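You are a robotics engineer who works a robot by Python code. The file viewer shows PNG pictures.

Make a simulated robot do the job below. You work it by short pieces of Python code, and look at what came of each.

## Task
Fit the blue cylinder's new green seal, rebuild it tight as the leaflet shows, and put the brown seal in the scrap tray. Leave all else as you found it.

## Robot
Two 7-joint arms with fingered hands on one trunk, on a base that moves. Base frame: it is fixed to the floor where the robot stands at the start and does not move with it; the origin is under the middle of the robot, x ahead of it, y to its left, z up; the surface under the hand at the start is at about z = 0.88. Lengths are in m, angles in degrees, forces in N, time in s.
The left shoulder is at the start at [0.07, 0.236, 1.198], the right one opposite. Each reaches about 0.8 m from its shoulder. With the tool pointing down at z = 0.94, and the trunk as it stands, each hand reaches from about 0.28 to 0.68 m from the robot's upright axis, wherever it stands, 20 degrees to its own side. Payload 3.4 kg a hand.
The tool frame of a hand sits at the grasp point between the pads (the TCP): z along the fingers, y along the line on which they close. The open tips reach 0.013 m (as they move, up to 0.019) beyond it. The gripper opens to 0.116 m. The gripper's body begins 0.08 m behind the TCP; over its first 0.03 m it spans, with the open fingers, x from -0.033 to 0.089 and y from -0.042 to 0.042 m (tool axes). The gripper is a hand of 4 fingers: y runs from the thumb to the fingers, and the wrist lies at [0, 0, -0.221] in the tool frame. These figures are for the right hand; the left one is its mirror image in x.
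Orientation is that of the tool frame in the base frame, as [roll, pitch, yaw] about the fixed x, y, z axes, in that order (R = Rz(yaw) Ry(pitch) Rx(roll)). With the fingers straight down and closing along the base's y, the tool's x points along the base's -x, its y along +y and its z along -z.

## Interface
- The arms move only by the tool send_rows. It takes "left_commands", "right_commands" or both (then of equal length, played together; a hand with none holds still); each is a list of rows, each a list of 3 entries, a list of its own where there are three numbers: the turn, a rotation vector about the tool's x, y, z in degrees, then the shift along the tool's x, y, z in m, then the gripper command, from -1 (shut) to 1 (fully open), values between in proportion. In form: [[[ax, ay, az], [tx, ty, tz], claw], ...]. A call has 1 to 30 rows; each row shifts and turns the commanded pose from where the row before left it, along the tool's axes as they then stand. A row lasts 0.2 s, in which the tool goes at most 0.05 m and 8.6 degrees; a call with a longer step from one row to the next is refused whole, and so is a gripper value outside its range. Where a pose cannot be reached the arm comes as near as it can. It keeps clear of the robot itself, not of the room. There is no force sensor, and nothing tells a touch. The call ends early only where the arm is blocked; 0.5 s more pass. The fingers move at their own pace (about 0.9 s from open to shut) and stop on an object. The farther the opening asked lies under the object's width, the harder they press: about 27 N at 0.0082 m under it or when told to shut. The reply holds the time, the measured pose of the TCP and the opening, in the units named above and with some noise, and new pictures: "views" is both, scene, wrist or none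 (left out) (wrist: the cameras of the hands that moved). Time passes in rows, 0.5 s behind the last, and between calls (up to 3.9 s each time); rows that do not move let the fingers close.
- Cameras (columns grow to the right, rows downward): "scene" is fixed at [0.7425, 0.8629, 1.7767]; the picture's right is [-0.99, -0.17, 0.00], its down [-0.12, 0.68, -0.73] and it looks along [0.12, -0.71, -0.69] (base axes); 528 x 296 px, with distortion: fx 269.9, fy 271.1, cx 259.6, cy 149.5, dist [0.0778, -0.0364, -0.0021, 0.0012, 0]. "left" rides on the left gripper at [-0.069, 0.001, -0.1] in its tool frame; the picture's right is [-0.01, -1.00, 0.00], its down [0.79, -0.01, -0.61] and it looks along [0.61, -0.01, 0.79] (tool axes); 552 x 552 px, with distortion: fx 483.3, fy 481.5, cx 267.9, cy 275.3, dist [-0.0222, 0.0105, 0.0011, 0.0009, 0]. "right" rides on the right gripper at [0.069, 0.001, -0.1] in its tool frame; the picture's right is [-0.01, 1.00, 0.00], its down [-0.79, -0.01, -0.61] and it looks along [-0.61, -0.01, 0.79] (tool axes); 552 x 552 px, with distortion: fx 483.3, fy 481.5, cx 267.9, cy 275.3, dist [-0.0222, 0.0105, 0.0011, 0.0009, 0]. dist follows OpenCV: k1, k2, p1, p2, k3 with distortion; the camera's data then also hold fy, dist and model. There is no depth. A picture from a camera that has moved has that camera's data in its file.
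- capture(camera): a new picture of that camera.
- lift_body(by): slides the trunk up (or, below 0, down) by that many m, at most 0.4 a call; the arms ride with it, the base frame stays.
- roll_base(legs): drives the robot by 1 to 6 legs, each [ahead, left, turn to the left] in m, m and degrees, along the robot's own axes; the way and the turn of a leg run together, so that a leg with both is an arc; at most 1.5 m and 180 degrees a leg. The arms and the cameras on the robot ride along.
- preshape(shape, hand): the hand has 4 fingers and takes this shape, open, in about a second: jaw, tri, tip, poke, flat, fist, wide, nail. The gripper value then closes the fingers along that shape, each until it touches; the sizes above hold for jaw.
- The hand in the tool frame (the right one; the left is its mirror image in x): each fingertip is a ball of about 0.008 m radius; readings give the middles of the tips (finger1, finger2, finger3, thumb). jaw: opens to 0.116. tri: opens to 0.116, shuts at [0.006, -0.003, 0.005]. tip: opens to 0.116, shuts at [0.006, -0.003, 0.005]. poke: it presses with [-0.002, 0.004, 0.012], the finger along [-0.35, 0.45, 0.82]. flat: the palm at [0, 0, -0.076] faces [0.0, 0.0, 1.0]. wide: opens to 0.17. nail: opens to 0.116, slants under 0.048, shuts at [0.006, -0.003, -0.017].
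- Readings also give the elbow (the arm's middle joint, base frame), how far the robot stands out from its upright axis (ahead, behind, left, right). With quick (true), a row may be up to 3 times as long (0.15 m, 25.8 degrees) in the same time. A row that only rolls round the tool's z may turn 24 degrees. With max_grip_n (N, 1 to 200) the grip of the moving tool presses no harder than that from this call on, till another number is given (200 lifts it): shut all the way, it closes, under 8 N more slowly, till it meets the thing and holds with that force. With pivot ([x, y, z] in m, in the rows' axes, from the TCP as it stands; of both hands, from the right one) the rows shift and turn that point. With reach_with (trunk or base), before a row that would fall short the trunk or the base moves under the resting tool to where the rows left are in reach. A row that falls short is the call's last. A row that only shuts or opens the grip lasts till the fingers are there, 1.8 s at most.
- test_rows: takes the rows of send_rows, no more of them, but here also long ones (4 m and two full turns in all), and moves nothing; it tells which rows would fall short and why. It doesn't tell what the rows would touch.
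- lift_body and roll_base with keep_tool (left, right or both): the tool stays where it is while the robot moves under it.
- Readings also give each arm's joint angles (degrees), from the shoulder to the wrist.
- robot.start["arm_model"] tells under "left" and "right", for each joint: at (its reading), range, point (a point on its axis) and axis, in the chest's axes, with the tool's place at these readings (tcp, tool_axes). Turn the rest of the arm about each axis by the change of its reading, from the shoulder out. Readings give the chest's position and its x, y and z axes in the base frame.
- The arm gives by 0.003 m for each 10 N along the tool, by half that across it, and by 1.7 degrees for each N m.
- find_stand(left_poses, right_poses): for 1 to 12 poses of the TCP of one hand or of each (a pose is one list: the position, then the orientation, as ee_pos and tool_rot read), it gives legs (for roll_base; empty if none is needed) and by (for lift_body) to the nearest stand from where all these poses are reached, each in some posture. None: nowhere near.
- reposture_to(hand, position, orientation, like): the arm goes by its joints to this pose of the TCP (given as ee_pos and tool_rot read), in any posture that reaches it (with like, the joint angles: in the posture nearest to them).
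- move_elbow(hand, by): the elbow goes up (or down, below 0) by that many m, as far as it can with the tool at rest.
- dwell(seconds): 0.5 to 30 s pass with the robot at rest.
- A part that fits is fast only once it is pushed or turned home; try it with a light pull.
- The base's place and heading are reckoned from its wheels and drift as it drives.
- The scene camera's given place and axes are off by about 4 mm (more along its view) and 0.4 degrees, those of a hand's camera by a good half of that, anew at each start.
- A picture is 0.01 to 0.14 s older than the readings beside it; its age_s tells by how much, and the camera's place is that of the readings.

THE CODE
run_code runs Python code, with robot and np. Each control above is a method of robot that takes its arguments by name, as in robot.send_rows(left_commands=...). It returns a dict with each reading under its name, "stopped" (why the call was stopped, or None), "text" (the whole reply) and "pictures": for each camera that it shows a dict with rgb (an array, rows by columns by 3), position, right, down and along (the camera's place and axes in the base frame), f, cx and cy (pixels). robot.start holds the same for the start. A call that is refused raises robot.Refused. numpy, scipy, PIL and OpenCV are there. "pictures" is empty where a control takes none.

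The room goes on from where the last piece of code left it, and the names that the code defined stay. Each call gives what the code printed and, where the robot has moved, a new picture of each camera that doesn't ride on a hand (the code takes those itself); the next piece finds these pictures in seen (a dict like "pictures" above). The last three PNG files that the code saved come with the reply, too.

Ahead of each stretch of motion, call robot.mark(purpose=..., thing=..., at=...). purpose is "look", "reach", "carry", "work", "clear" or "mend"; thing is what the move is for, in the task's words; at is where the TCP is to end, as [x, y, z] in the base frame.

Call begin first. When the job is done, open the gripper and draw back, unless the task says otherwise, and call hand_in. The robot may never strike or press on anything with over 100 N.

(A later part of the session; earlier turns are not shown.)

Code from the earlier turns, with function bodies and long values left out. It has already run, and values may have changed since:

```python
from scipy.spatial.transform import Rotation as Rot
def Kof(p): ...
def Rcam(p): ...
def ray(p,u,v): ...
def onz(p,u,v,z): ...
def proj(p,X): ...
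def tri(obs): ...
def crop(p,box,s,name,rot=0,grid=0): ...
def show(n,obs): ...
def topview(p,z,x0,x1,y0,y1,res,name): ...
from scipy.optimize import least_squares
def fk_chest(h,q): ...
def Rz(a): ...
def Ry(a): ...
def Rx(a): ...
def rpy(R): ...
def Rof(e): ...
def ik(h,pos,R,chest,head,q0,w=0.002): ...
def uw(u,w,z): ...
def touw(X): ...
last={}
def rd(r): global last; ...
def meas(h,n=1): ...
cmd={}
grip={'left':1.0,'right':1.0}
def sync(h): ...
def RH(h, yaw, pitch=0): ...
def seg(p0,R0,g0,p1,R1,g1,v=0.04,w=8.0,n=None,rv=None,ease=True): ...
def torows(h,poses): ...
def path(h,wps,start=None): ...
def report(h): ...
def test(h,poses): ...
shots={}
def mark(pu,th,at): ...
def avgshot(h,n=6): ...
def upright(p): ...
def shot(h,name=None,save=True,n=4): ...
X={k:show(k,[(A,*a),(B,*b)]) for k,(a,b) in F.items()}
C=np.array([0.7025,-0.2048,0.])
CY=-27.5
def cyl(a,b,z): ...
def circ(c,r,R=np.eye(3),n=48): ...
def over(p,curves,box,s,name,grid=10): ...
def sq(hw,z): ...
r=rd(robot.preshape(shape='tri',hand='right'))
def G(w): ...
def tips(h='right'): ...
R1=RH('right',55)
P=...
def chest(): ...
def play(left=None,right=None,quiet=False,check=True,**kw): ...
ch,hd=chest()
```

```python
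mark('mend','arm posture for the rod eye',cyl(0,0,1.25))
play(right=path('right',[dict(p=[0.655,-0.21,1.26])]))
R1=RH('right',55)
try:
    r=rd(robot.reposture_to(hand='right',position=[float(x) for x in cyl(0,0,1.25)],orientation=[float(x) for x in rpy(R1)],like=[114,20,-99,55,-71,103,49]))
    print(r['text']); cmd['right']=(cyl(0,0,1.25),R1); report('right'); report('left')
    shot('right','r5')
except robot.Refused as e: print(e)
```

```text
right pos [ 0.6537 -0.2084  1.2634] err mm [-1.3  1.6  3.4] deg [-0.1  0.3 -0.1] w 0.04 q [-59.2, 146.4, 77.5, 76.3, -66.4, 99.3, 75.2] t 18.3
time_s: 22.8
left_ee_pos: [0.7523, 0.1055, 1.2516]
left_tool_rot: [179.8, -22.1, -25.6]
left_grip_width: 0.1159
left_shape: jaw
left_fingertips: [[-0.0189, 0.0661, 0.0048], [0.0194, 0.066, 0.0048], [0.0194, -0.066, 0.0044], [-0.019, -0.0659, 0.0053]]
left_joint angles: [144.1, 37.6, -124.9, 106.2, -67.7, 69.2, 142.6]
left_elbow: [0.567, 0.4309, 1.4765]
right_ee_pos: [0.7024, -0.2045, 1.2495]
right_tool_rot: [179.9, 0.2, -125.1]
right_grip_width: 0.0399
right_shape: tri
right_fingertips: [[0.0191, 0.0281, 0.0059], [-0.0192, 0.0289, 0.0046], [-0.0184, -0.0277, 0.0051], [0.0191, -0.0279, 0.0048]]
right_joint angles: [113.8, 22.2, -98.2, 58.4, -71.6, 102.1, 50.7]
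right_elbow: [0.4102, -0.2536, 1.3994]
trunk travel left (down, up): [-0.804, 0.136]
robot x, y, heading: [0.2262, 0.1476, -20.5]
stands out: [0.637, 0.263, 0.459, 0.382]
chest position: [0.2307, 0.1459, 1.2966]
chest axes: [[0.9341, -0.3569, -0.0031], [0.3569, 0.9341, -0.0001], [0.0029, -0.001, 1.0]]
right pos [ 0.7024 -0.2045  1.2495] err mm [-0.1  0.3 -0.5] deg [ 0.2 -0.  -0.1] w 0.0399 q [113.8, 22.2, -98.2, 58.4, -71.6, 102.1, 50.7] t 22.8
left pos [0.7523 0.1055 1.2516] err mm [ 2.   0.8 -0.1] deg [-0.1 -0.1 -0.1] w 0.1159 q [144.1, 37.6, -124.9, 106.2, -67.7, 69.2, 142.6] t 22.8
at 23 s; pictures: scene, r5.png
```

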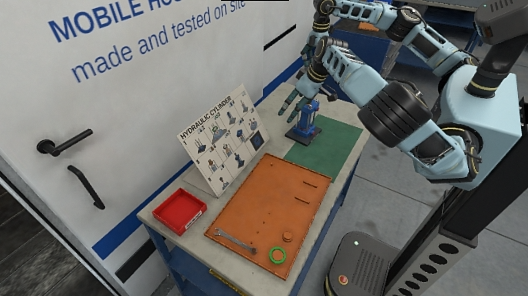

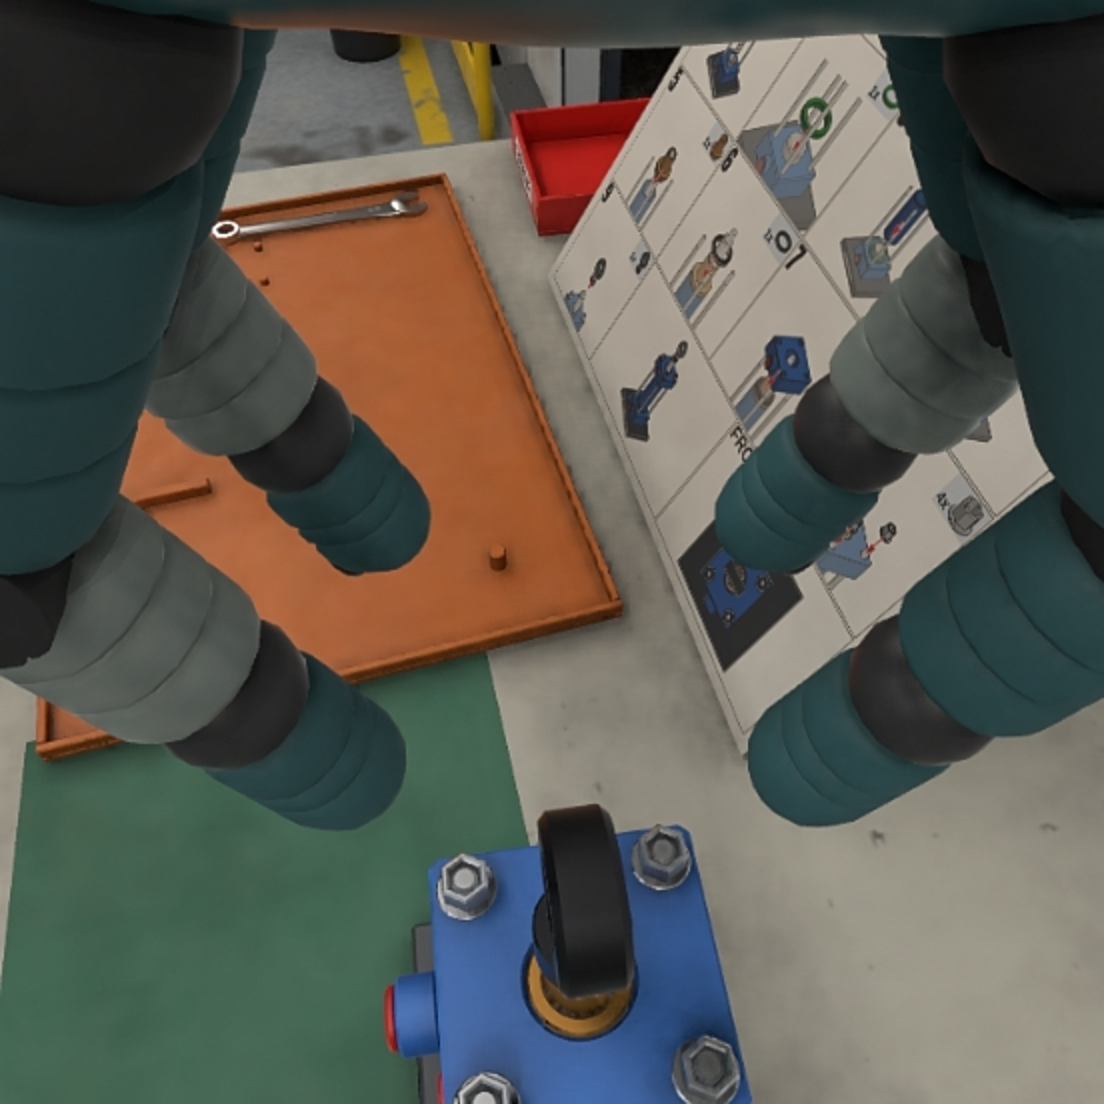

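```python
crop(shots['r4'],(190,270,450,552),4,'a.png',grid=10)
crop(shots['r5'],(185,395,385,552),6,'b.png',grid=10)
for k in ('r1','r2','r3','r4','r5'):
    p=shots[k]; print(k,(p['R'].T@(p['position']-p['tcp'])).round(4),(p['cmd'][1].T@(p['position']-p['cmd'][0])).round(4),(p['R'].T@Rcam(p)).round(4).ravel())
```

```text
r1 [ 0.0692  0.0016 -0.1   ] [ 0.0692  0.0016 -0.1   ] [ 1.130e-02  7.956e-01 -6.056e-01 -9.999e-01  8.700e-03 -7.200e-03
 -4.000e-04  6.057e-01  7.958e-01]
r2 [ 0.0703 -0.0007 -0.1009] [ 0.0695  0.0002 -0.1005] [ 0.0094  0.7946 -0.6071 -0.9999  0.0085 -0.0043  0.0017  0.6072  0.7946]
r3 [ 0.0703 -0.0008 -0.1009] [ 6.950e-02  1.000e-04 -1.006e-01] [ 0.0093  0.7947 -0.6069 -0.9999  0.0082 -0.0044  0.0015  0.607   0.7948]
r4 [ 0.0712  0.0002 -0.0998] [ 0.0854  0.0521 -0.1002] [ 0.0084  0.7958 -0.6056 -1.      0.0057 -0.0064 -0.0016  0.6057  0.7958]
r5 [ 0.0683  0.0018 -0.1002] [ 0.0684  0.002  -0.0995] [ 6.500e-03  7.948e-01 -6.067e-01 -1.000e+00  5.800e-03 -3.300e-03
  8.000e-04  6.067e-01  7.949e-01]
at 23 s; pictures: a.png, b.png
```

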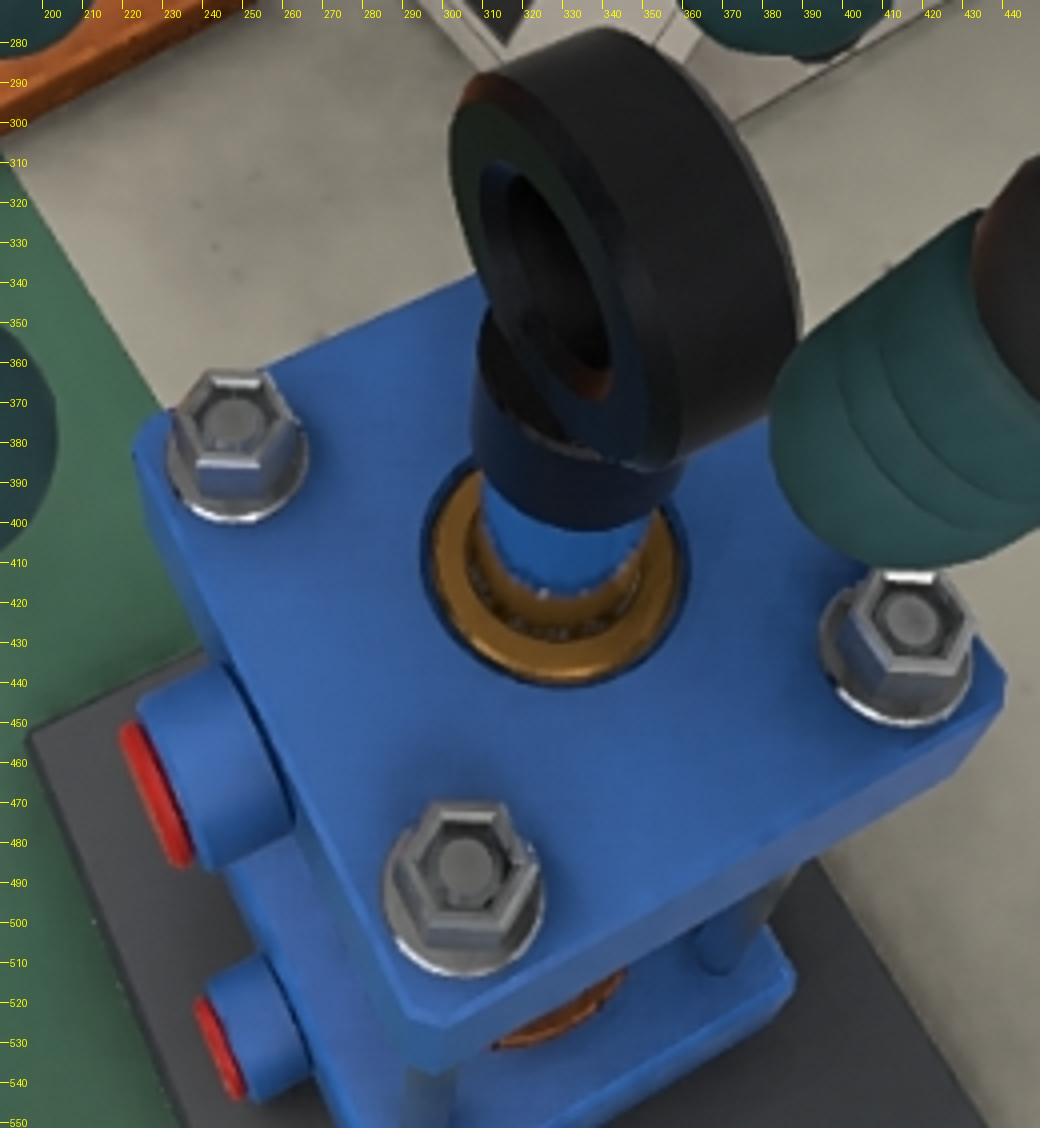

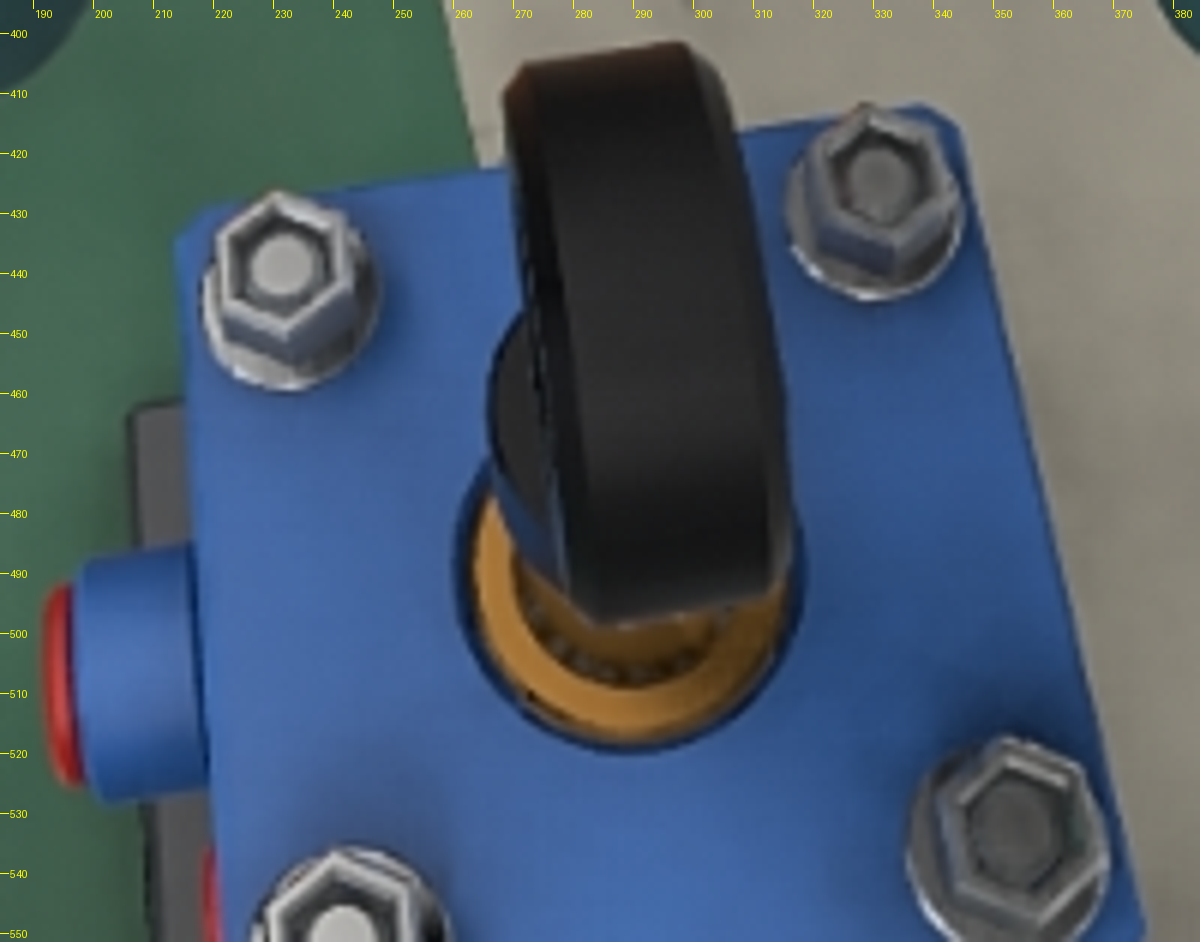

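```python
OBS={'r1':dict(NL=(117.2,351.5),NR=(183.2,357.8),FR=(196.5,302.5),tport=(148.8,393),hole=(160.5,333.7),bport=(177.3,445.8),pNR=(244,470),pNL=(115.5,456.8),mat=(349,408)),
'r2':dict(NL=(123.5,217),NR=(253,223.25),FR=(266,150.25),FL=(156.75,146),tport=(183.5,299),hole=(203,201.75),bport=(216.1,438.7),pNR=(327.1,479.9),pNL=(110.9,463.1),mat=(478.5,383)),
'r4':dict(NL=(248.25,373.75),NR=(305.75,485.75),FR=(418,423.75),hole=(328.5,410.3),tport=(218.3,467.5),bport=(233.8,531.3)),
'r5':dict(NL=(231.8,438.2),FL=(331.8,423.2),FR=(355.3,532.8),hole=(289.5,492),tport=(192.8,508.5))}
M0t=np.array([0.069,0.001,-0.1]); M0R=Rot.from_matrix(np.mean([shots[k]['R'].T@Rcam(shots[k]) for k in ('r1','r2','r4','r5')],0)).as_matrix()
def campose(p,mode,x):
    if mode=='cam': Rt=Rcam(p)@M0R.T; t=p['position']-Rt@M0t
    elif mode=='tcp': t,Rt=p['tcp'],p['R']
    else:
        Rt1=Rcam(p)@M0R.T; t=(p['position']-Rt1@M0t+p['tcp'])/2; Rt=Rot.from_matrix([Rt1,p['R']]).mean().as_matrix()
    Rc=Rt@M0R@Rot.from_rotvec(x[3:6]).as_matrix()
    q=dict(p); q['position']=t+Rt@(M0t+x[:3]); q['right'],q['down'],q['along']=Rc.T; return q
free=['tport','bport','pNR','pNL','mat']
def pts(y):
    c=np.array([y[0],y[1],0]);Rr=Rz(y[2]);s=y[3]
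    D={k:c+Rr@[a*s,b*s,0]+[0,0,y[4]] for k,(a,b) in dict(NL=(-1,1),NR=(-1,-1),FR=(1,-1),FL=(1,1)).items()}
    D['hole']=c+[0,0,y[5]]
    for i,k in enumerate(free): D[k]=y[6+3*i:9+3*i]
    return D
for mode in ('cam','tcp','avg'):
    def f(z):
        D=pts(z[6:]); r=[]
        for k,o in OBS.items():
            q=campose(shots[k],mode,z[:6])
            for n,uv in o.items(): r+=list((proj(q,D[n])[0]-uv)/0.5)
        return np.r_[r,z[:3]/0.002,z[3:6]/0.004]
    z0=np.r_[np.zeros(6),C[0],C[1],CY,0.029,1.075,1.063,np.concatenate([X[k] for k in free])]
    s=least_squares(f,z0,x_scale=0.001)
    print(mode,'rms px',(np.sqrt(np.mean(s.fun[:-6]**2))*0.5).round(2),'mount',(s.x[:3]*1000).round(1),np.degrees(s.x[3:6]).round(2),'cyl',s.x[6:12].round(4),s.x[-3:].round(4))
```

```text
cam rms px 0.93 mount [-4.8  2.6 -0.9] [-0.57 -0.08 -0.02] cyl [  0.7025  -0.2031 -26.785    0.0285   1.0781   1.0651] [ 0.634  -0.3798  0.8831]
tcp rms px 1.28 mount [ 1.3 -2.4 -1.5] [-0.1   0.04  0.79] cyl [  0.7049  -0.2075 -27.9897   0.0293   1.0736   1.0603] [ 0.6316 -0.385   0.8774]
avg rms px 0.92 mount [-1.8  0.1 -0.7] [-0.33 -0.03  0.38] cyl [  0.7036  -0.2052 -27.3771   0.0289   1.0755   1.0624] [ 0.6329 -0.3823  0.8799]
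at 23 s; pictures: none, as the robot has not moved
```

```python
C=np.array([0.7036,-0.2052,0]);CY=-27.4
mark('reach','rod eye',cyl(0,0,1.137))
play(right=path('right',[dict(p=cyl(0,0,1.175),R=RH('right',CY+90),g=G(0.026),v=0.03)])); tips()
shot('right','r6')
```

```text
right pos [ 0.7044 -0.206   1.1747] err mm [ 0.8 -0.8 -0.3] deg [ 0.   0.2 -0.1] w 0.0256 q [107.2, 26.2, -99.8, 66.7, -75.1, 94.3, 46.3] t 24.2
[[0.0183, 0.0199, 0.0045], [-0.0187, 0.02, 0.0039], [-0.0186, -0.0195, 0.0042], [0.0179, -0.0213, 0.0047]]
at 24 s; pictures: scene, r6.png
```

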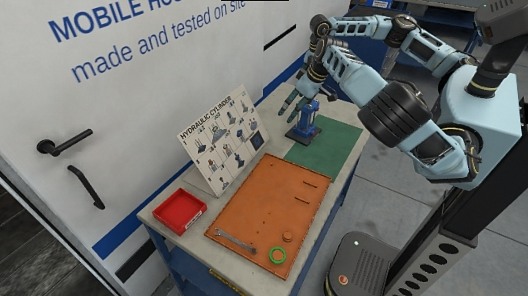

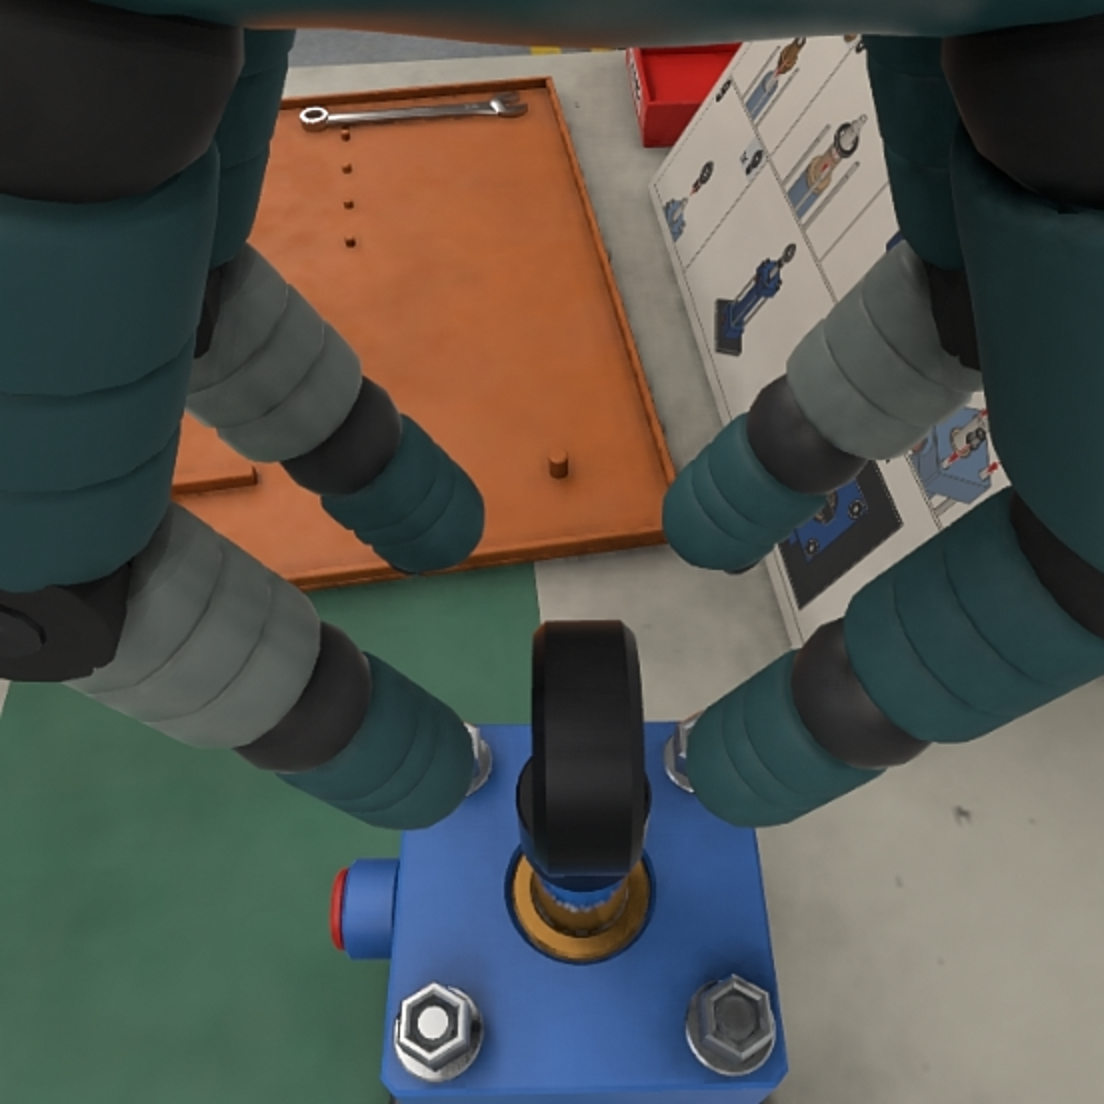

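```python
OBS['r6']=dict(NR=(216.7,509.5),FR=(369,506),hole=(290,447),tport=(168.5,454))
keys=list(OBS)
def posed(p,xm,dv):
    q=campose(p,'avg',xm); q['position']=q['position']+dv[:3]; Rc=Rot.from_rotvec(dv[3:]).as_matrix()@Rcam(q); q['right'],q['down'],q['along']=Rc.T; return q
def BA():
    global keys,XM,DV,YY
    keys=list(OBS); n=len(keys)
    def f(z):
        D=pts(z[6+6*n:]); r=[]
        for i,k in enumerate(keys):
            q=posed(shots[k],z[:6],z[6+6*i:12+6*i])
            for nm,uv in OBS[k].items(): r+=list((proj(q,D[nm])[0]-uv)/0.5)
        dv=z[6:6+6*n].reshape(n,6)
        return np.r_[r,z[:3]/0.002,z[3:6]/0.004,(dv[:,:3]/0.0006).ravel(),(dv[:,3:]/0.0015).ravel()]
    z0=np.r_[np.zeros(6+6*n),C[0],C[1],CY,0.029,1.075,1.063,np.concatenate([X[k] for k in free])]
    s=least_squares(f,z0,x_scale=0.001)
    XM=s.x[:6]; DV={k:s.x[6+6*i:12+6*i] for i,k in enumerate(keys)}; YY=s.x[6+6*n:]
    print('rms px',(np.sqrt(np.mean(s.fun[:-6-6*n]**2))*0.5).round(2),'mount',(XM[:3]*1000).round(1),np.degrees(XM[3:]).round(2),'cyl',YY[:6].round(4),YY[-3:].round(4))
    for k in keys: print(k,(DV[k][:3]*1000).round(1),np.degrees(DV[k][3:]).round(2))
BA()
def cal(k): return posed(shots[k],XM,DV.get(k,np.zeros(6)))
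C=np.array([YY[0],YY[1],0]);CY=YY[2]
def eyecur(zc=1.132,ro=0.022,t=0.008,ch=0.002,ri=0.011,ey=None,c=None):
    ey=CY if ey is None else ey; Re=Rz(ey)@Ry(90); c=cyl(0,0,zc) if c is None else c; cur=[]
    for s_ in (-1,1): cur+=[circ(c+Rz(ey)@[s_*t,0,0],ro-ch,Re),circ(c+Rz(ey)@[s_*(t-ch),0,0],ro,Re),circ(c+Rz(ey)@[s_*(t-ch),0,0],ri,Re)]
    return cur
cur=eyecur()+[circ(cyl(0,0,1.096),0.012),circ(cyl(0,0,1.113),0.012)]
over(cal('r2'),cur,(110,0,260,180),5,'a.png'); over(cal('r4'),cur,(280,260,410,420),6,'b.png'); over(cal('r6'),cur,(230,290,350,460),6,'c.png')
```

```text
rms px 0.88 mount [-2.7  0.8  0. ] [-0.3  -0.03  0.06] cyl [  0.7045  -0.2047 -26.9781   0.0288   1.075    1.0614] [ 0.6344 -0.3826  0.8795]
r1 [ 0.1 -0.2  0.3] [ 0.08 -0.01 -0.06]
r2 [-0.2  0.1  0. ] [ 0.05 -0.   -0.06]
r4 [ 0.6  0.1 -1.1] [-0.22 -0.04  0.14]
r5 [ 0.3 -0.1 -0.3] [-0.   -0.02 -0.  ]
r6 [-0.8  0.1  1.1] [ 0.12  0.05 -0.02]
at 24 s; pictures: a.png, b.png, c.png
```

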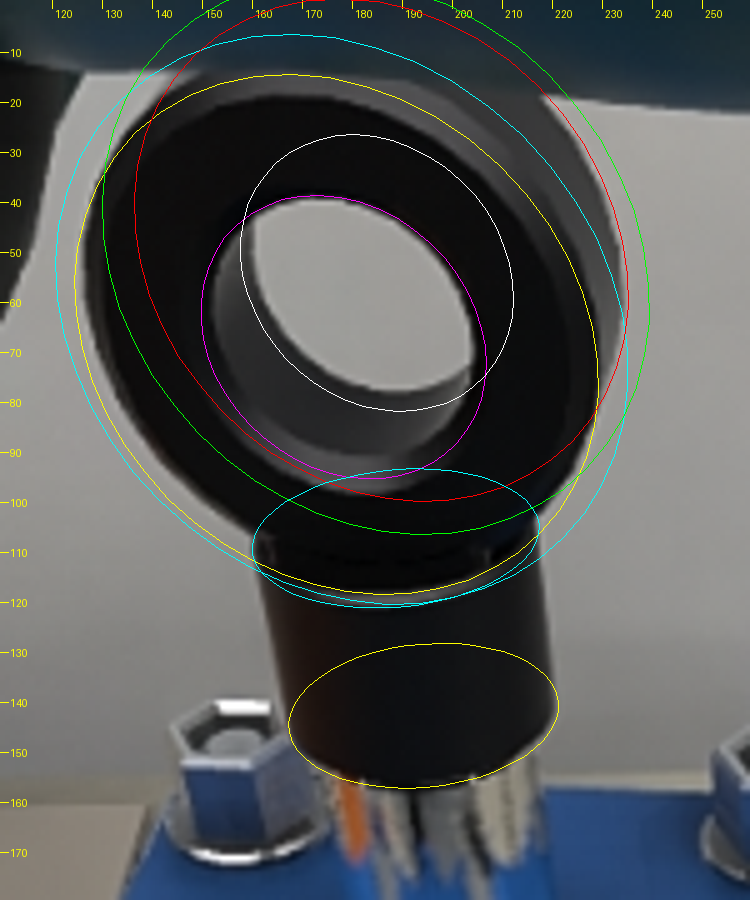

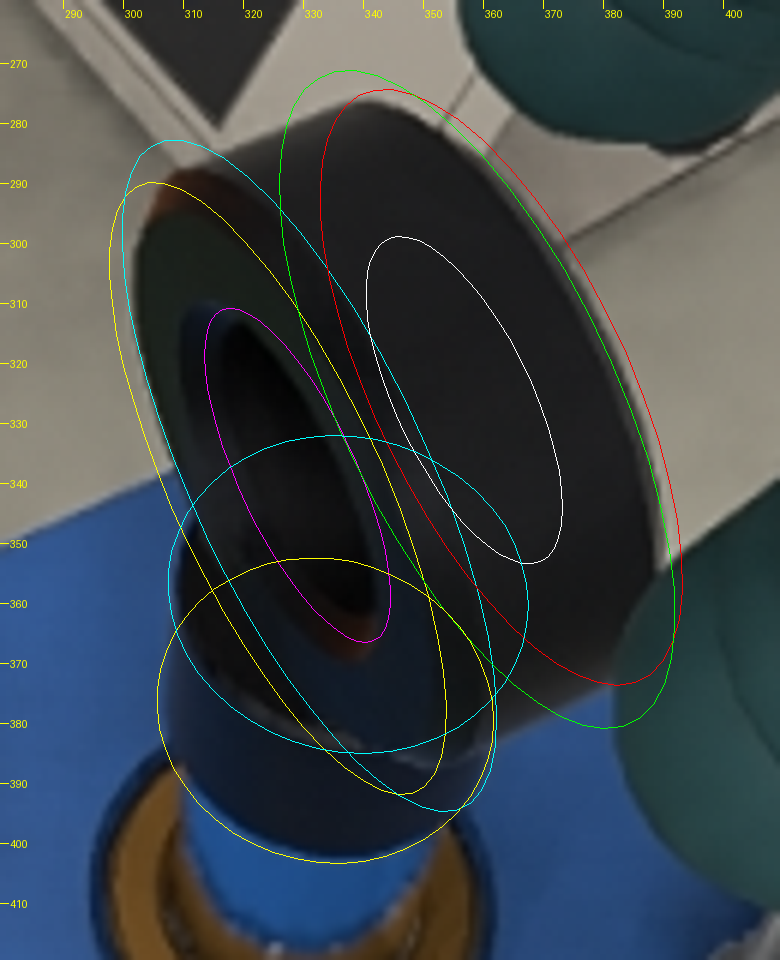

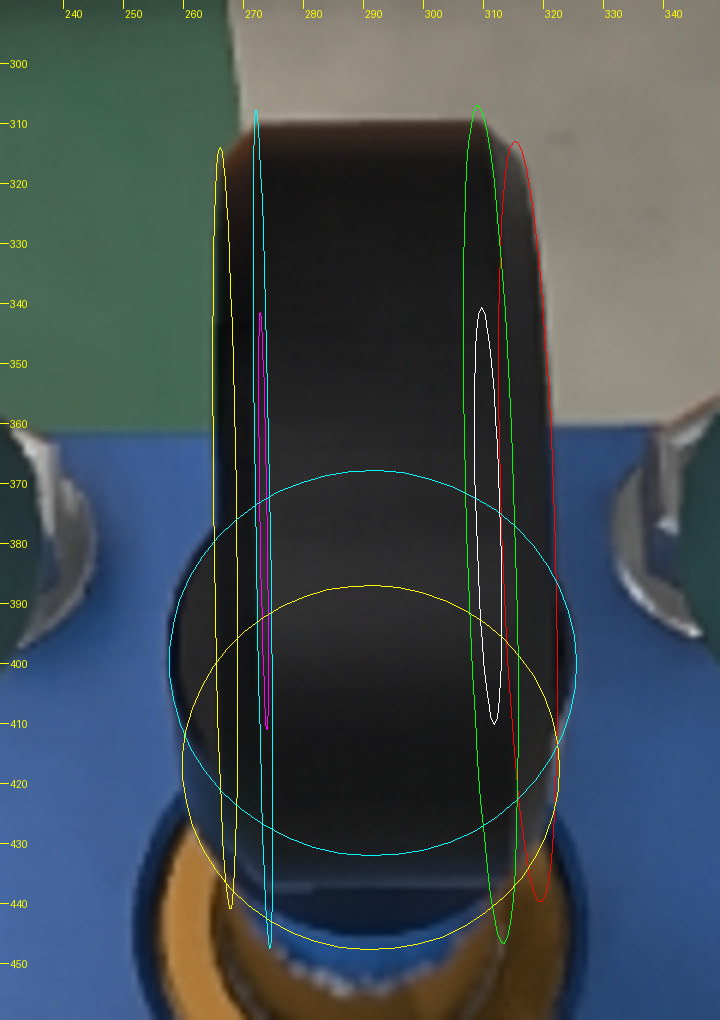

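```python
C=np.array([0.7041,-0.2049,0]);CY=-27.2
play(right=path('right',[dict(p=cyl(0,0,1.136),R=RH('right',CY+90),v=0.015)])); tips()
shot('right','r7')
play(right=path('right',[dict(g=-1,n=1)]),max_grip_n=27); tips()
shot('right','r8')
```

```text
right pos [ 0.7035 -0.2053  1.1361] err mm [-0.6 -0.4  0.1] deg [ 0.   0.2 -0.3] w 0.0263 q [103.8, 27.1, -101.0, 68.9, -76.9, 90.3, 47.2] t 25.4
[[0.0193, 0.0216, 0.0035], [-0.0189, 0.021, 0.0045], [-0.019, -0.0205, 0.0038], [0.0179, -0.0213, 0.0047]]
right pos [ 0.7041 -0.2054  1.1353] err mm [ 0.  -0.5 -0.7] deg [ 0.2  0.2 -0.3] w 0.0099 q [103.6, 27.2, -101.0, 68.8, -76.8, 90.2, 47.1] t 27.4
[[0.0187, 0.007, 0.0011], [-0.0185, 0.0133, 0.0036], [-0.0191, -0.0135, 0.0034], [0.0186, -0.0064, 0.0021]]
at 27 s; pictures: scene, r7.png, r8.png
```

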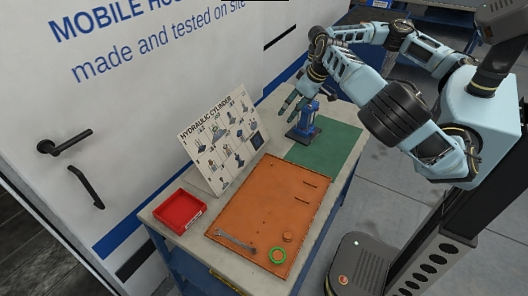

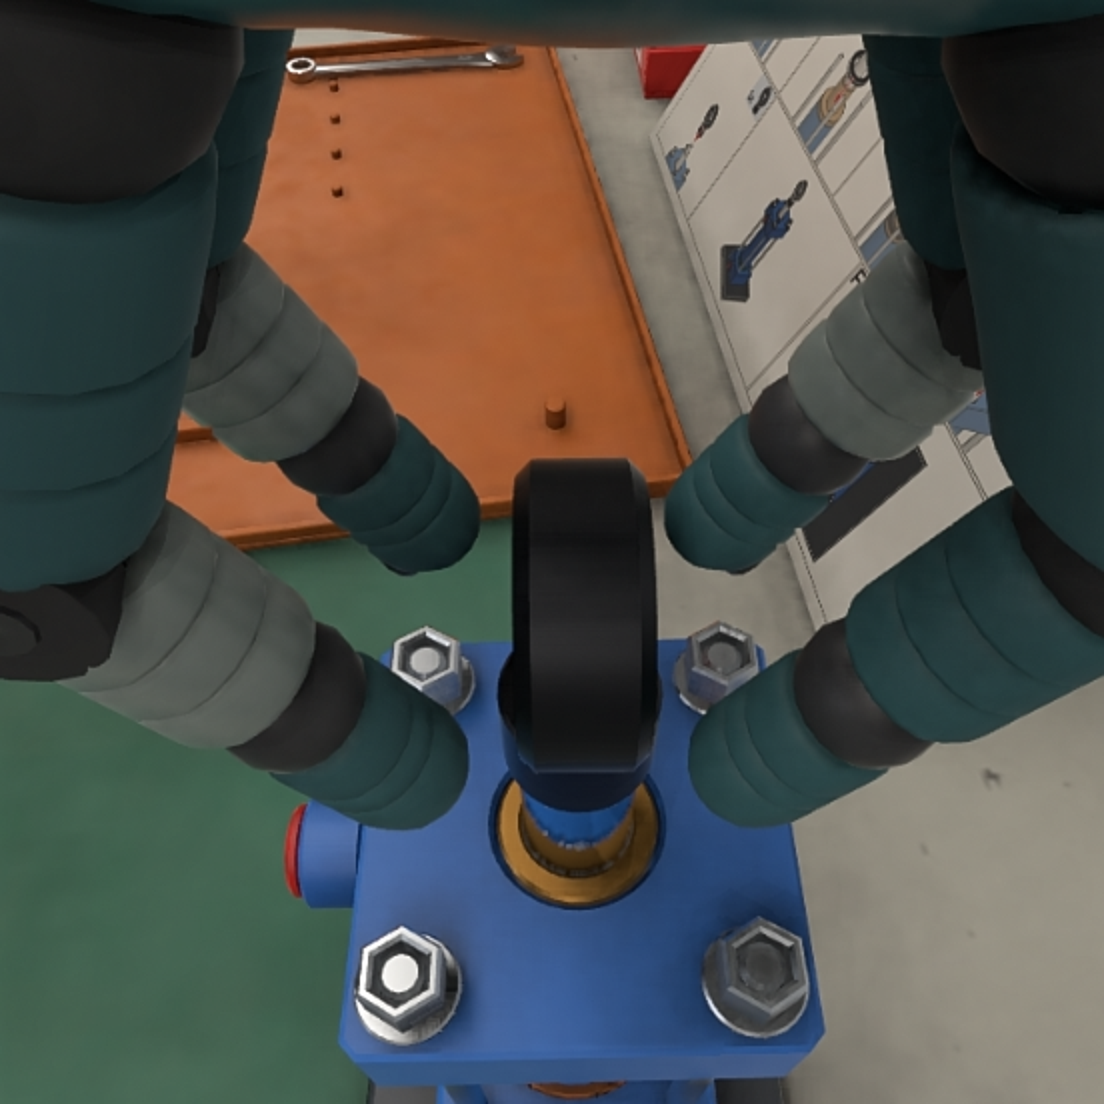

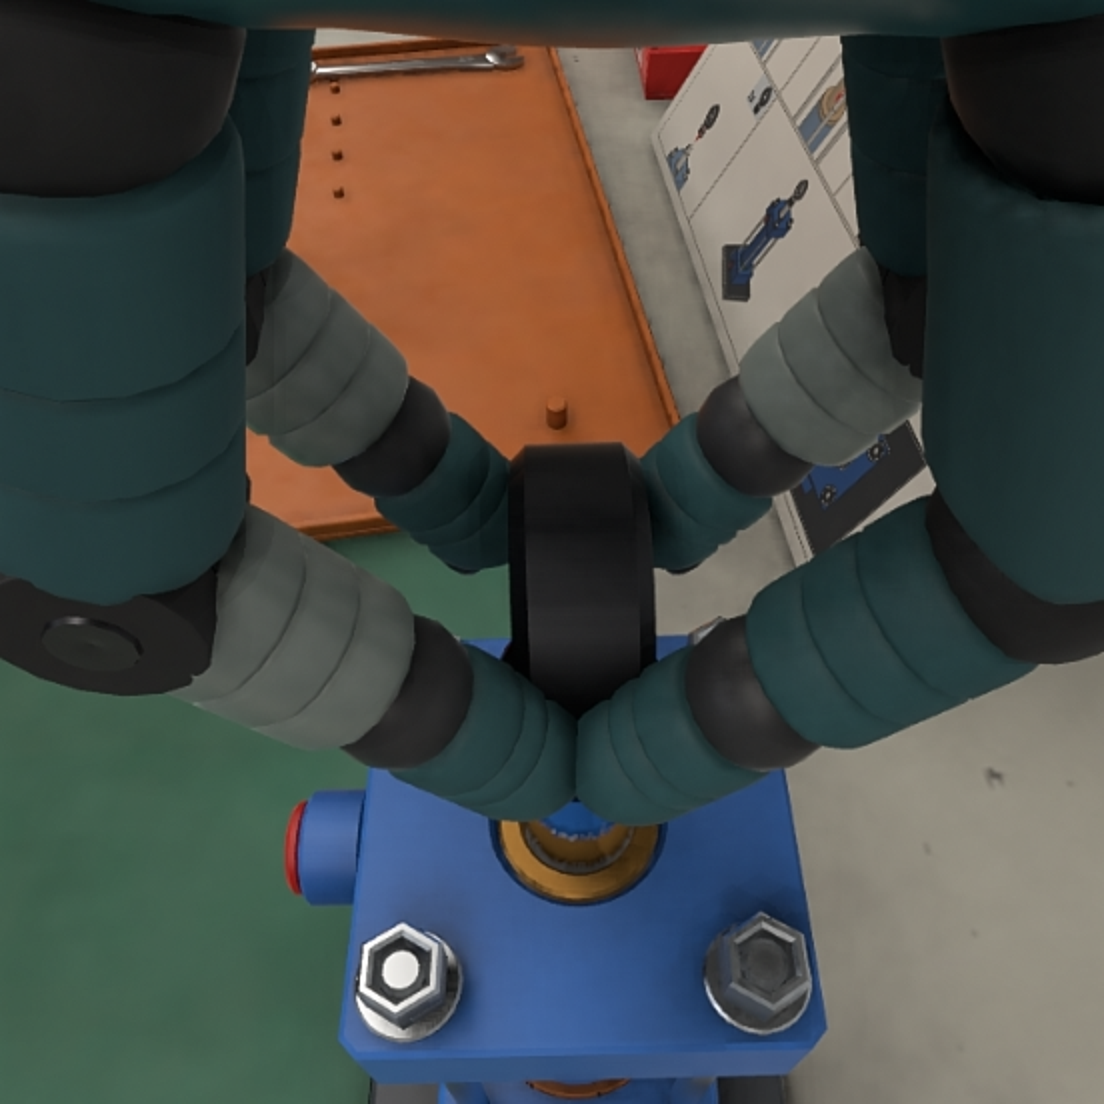

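```python
mark('mend','grip on the rod eye',cyl(0,0.0022,1.136))
R0=RH('right',CY+90)
play(right=path('right',[dict(g=G(0.024),n=1),dict(p=cyl(0,0.0022,1.1355),n=2)])); tips()
shot('right','r9')
play(right=path('right',[dict(g=G(0.007),n=1)])); tips()
shot('right','r10')
```

```text
right pos [ 0.7058 -0.2034  1.1364] err mm [ 0.7 -0.5  0.9] deg [ 0.   0.3 -0.4] w 0.0254 q [103.7, 26.6, -100.9, 68.4, -76.9, 90.2, 47.2] t 29.1
[[0.0189, 0.0203, 0.0052], [-0.0189, 0.0205, 0.0042], [-0.0187, -0.0197, 0.0043], [0.0191, -0.0204, 0.0041]]
right pos [ 0.7066 -0.2038  1.1358] err mm [ 1.5 -0.9  0.3] deg [ 0.1  0.4 -0.4] w 0.0121 q [103.7, 26.7, -100.9, 68.5, -76.9, 90.3, 47.2] t 31.3
[[0.0188, 0.0129, 0.0036], [-0.0197, 0.01, 0.002], [-0.0185, -0.0089, 0.0036], [0.019, -0.0124, 0.0037]]
at 31 s; pictures: scene, r9.png, r10.png
```

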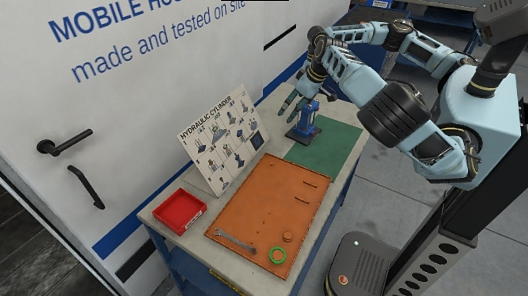

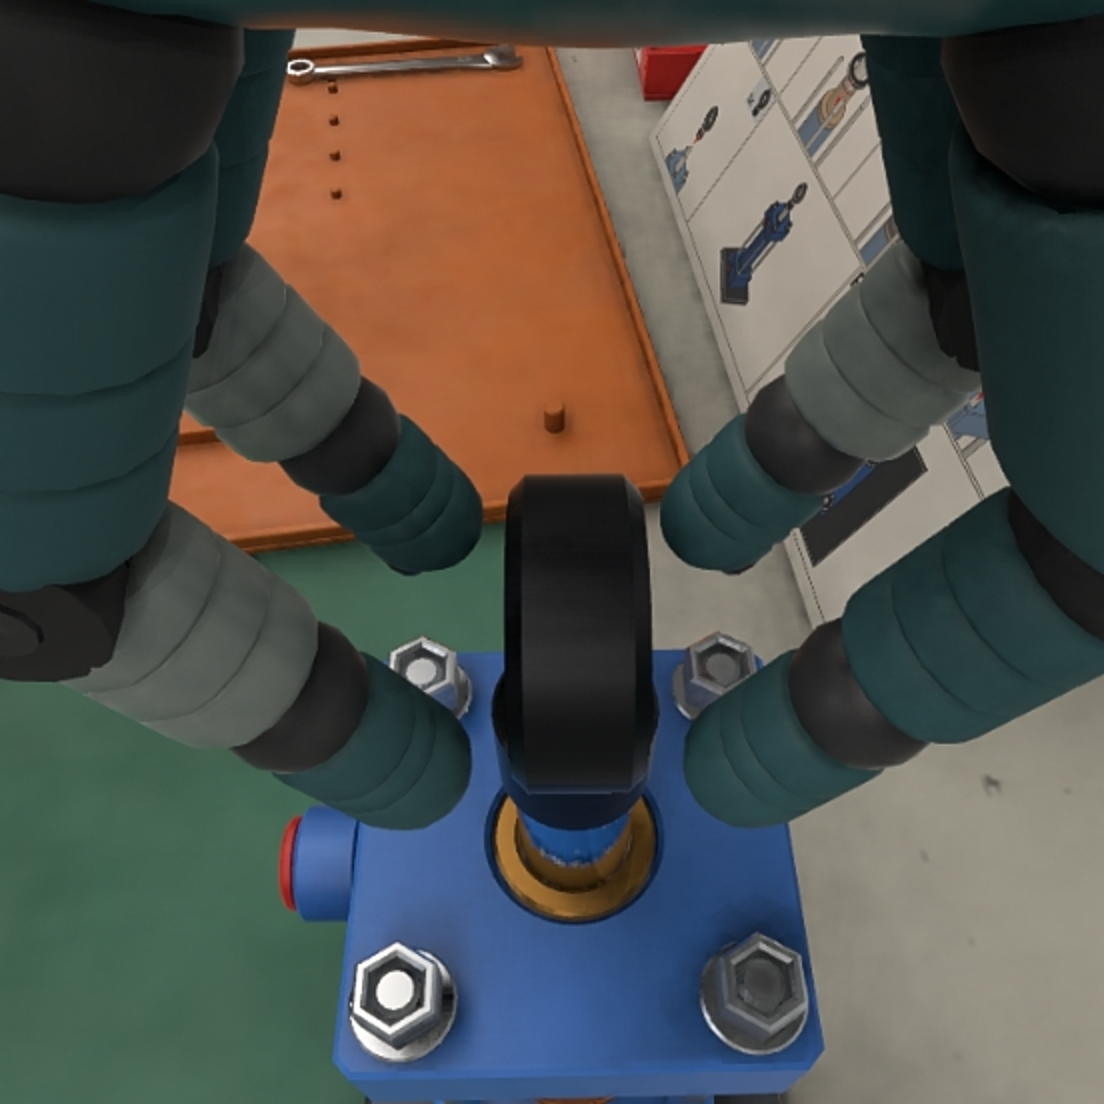

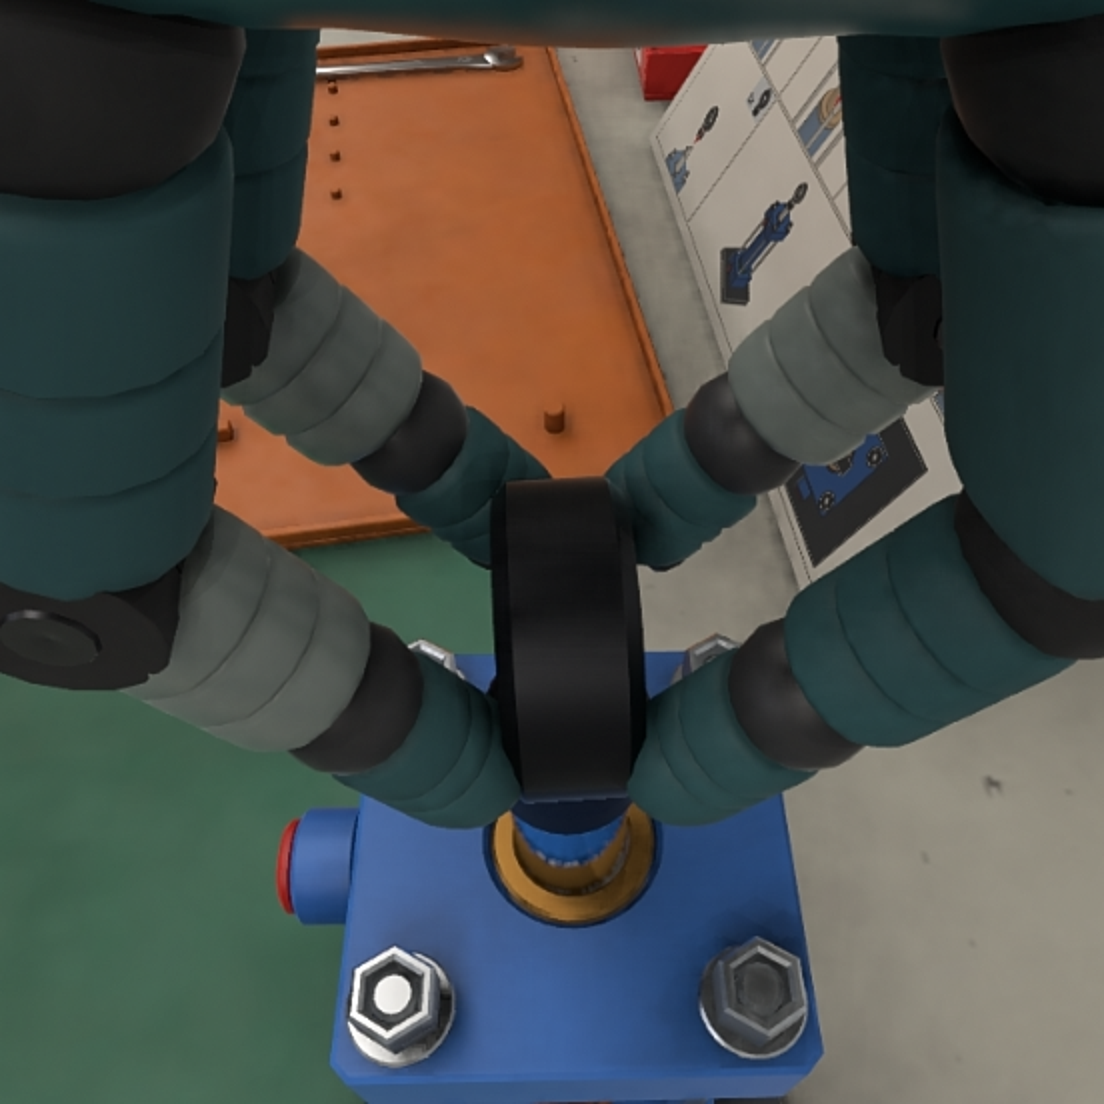

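```python
C0=C.copy(); C=cyl(0,0.0012,0)
mark('work','unscrew the rod eye',cyl(0,0,1.137))
play(right=path('right',[dict(p=cyl(0,0,1.136),R=RH('right',CY+130),w=10)])); tips()
shot('right','r11')
```

```text
right pos [ 0.7046 -0.2027  1.1371] err mm [-0.   1.1  1.1] deg [-0.   0.1  0.1] w 0.0119 q [102.2, 27.2, -98.3, 69.0, -79.0, 91.3, 7.4] t 32.9
[[0.0188, 0.0129, 0.0036], [-0.0193, 0.0077, 0.002], [-0.0191, -0.0067, 0.0018], [0.019, -0.0124, 0.0037]]
at 33 s; pictures: scene, r11.png
```

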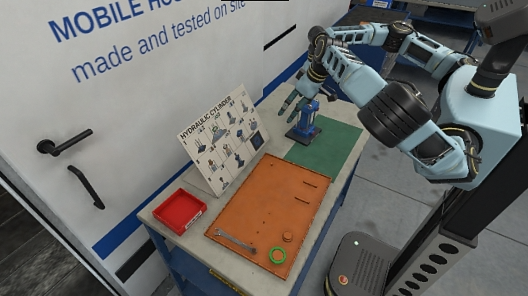

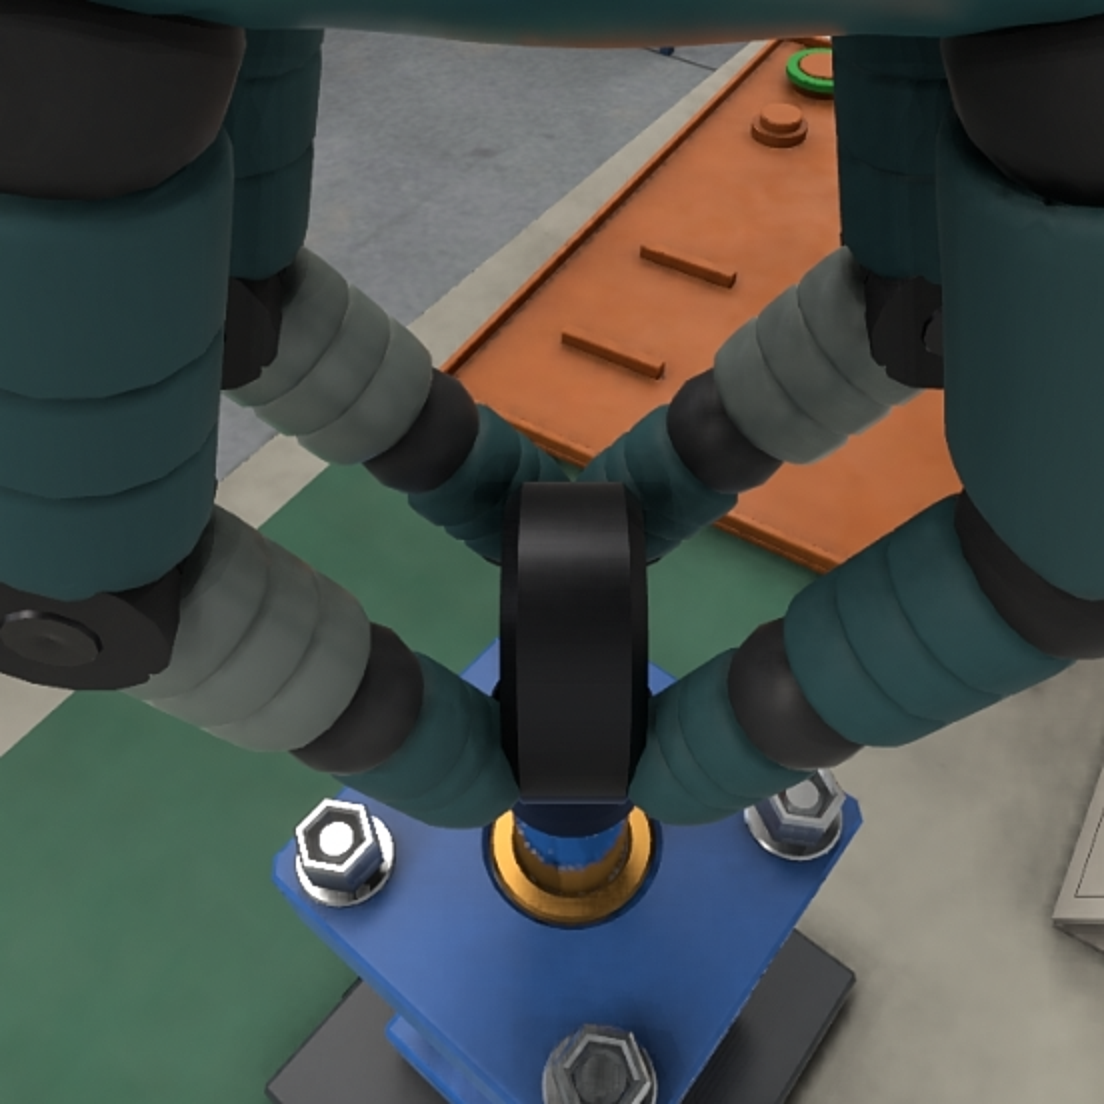

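```python
def spin(h,axis,deg,dz=0,w=20,start=None,g=None):
    p,R,g0=start if start else (*cmd[h],grip[h])
    n=max(1,int(np.ceil(abs(deg)/w))); 
    wt=np.ones(n+1 if n>=3 else n)
    if n>=3: wt[0]=wt[-1]=0.5
    s=np.cumsum(wt)/wt.sum(); a=np.array([axis[0],axis[1],p[2]]); g=g0 if g is None else g
    return [(a+Rz(deg*k)@(p-a)+[0,0,dz*k],Rz(deg*k)@R,g0+(g-g0)*k) for k in s]
play(right=spin('right',C,85,0.0007)); shot('right','r12')
play(right=spin('right',C,85,0.0007)); tips(); shot('right','r13')
```

```text
right pos [ 0.7033 -0.2058  1.1371] err mm [-1.3 -2.   0.4] deg [-0.2  0.1  0. ] w 0.0118 q [100.2, 27.5, -95.4, 69.2, -81.6, 92.7, -77.1] t 34.7
right pos [ 0.7044 -0.2066  1.1368] err mm [-0.2 -2.8 -0.6] deg [-0.1  0.1 -0. ] w 0.0118 q [98.0, 27.5, -91.6, 68.9, -84.5, 94.6, -162.2] t 36.5
[[0.019, 0.0143, 0.0036], [-0.0193, 0.0077, 0.002], [-0.0187, -0.0088, 0.0025], [0.0189, -0.012, 0.0039]]
at 37 s; pictures: scene, r12.png, r13.png
```

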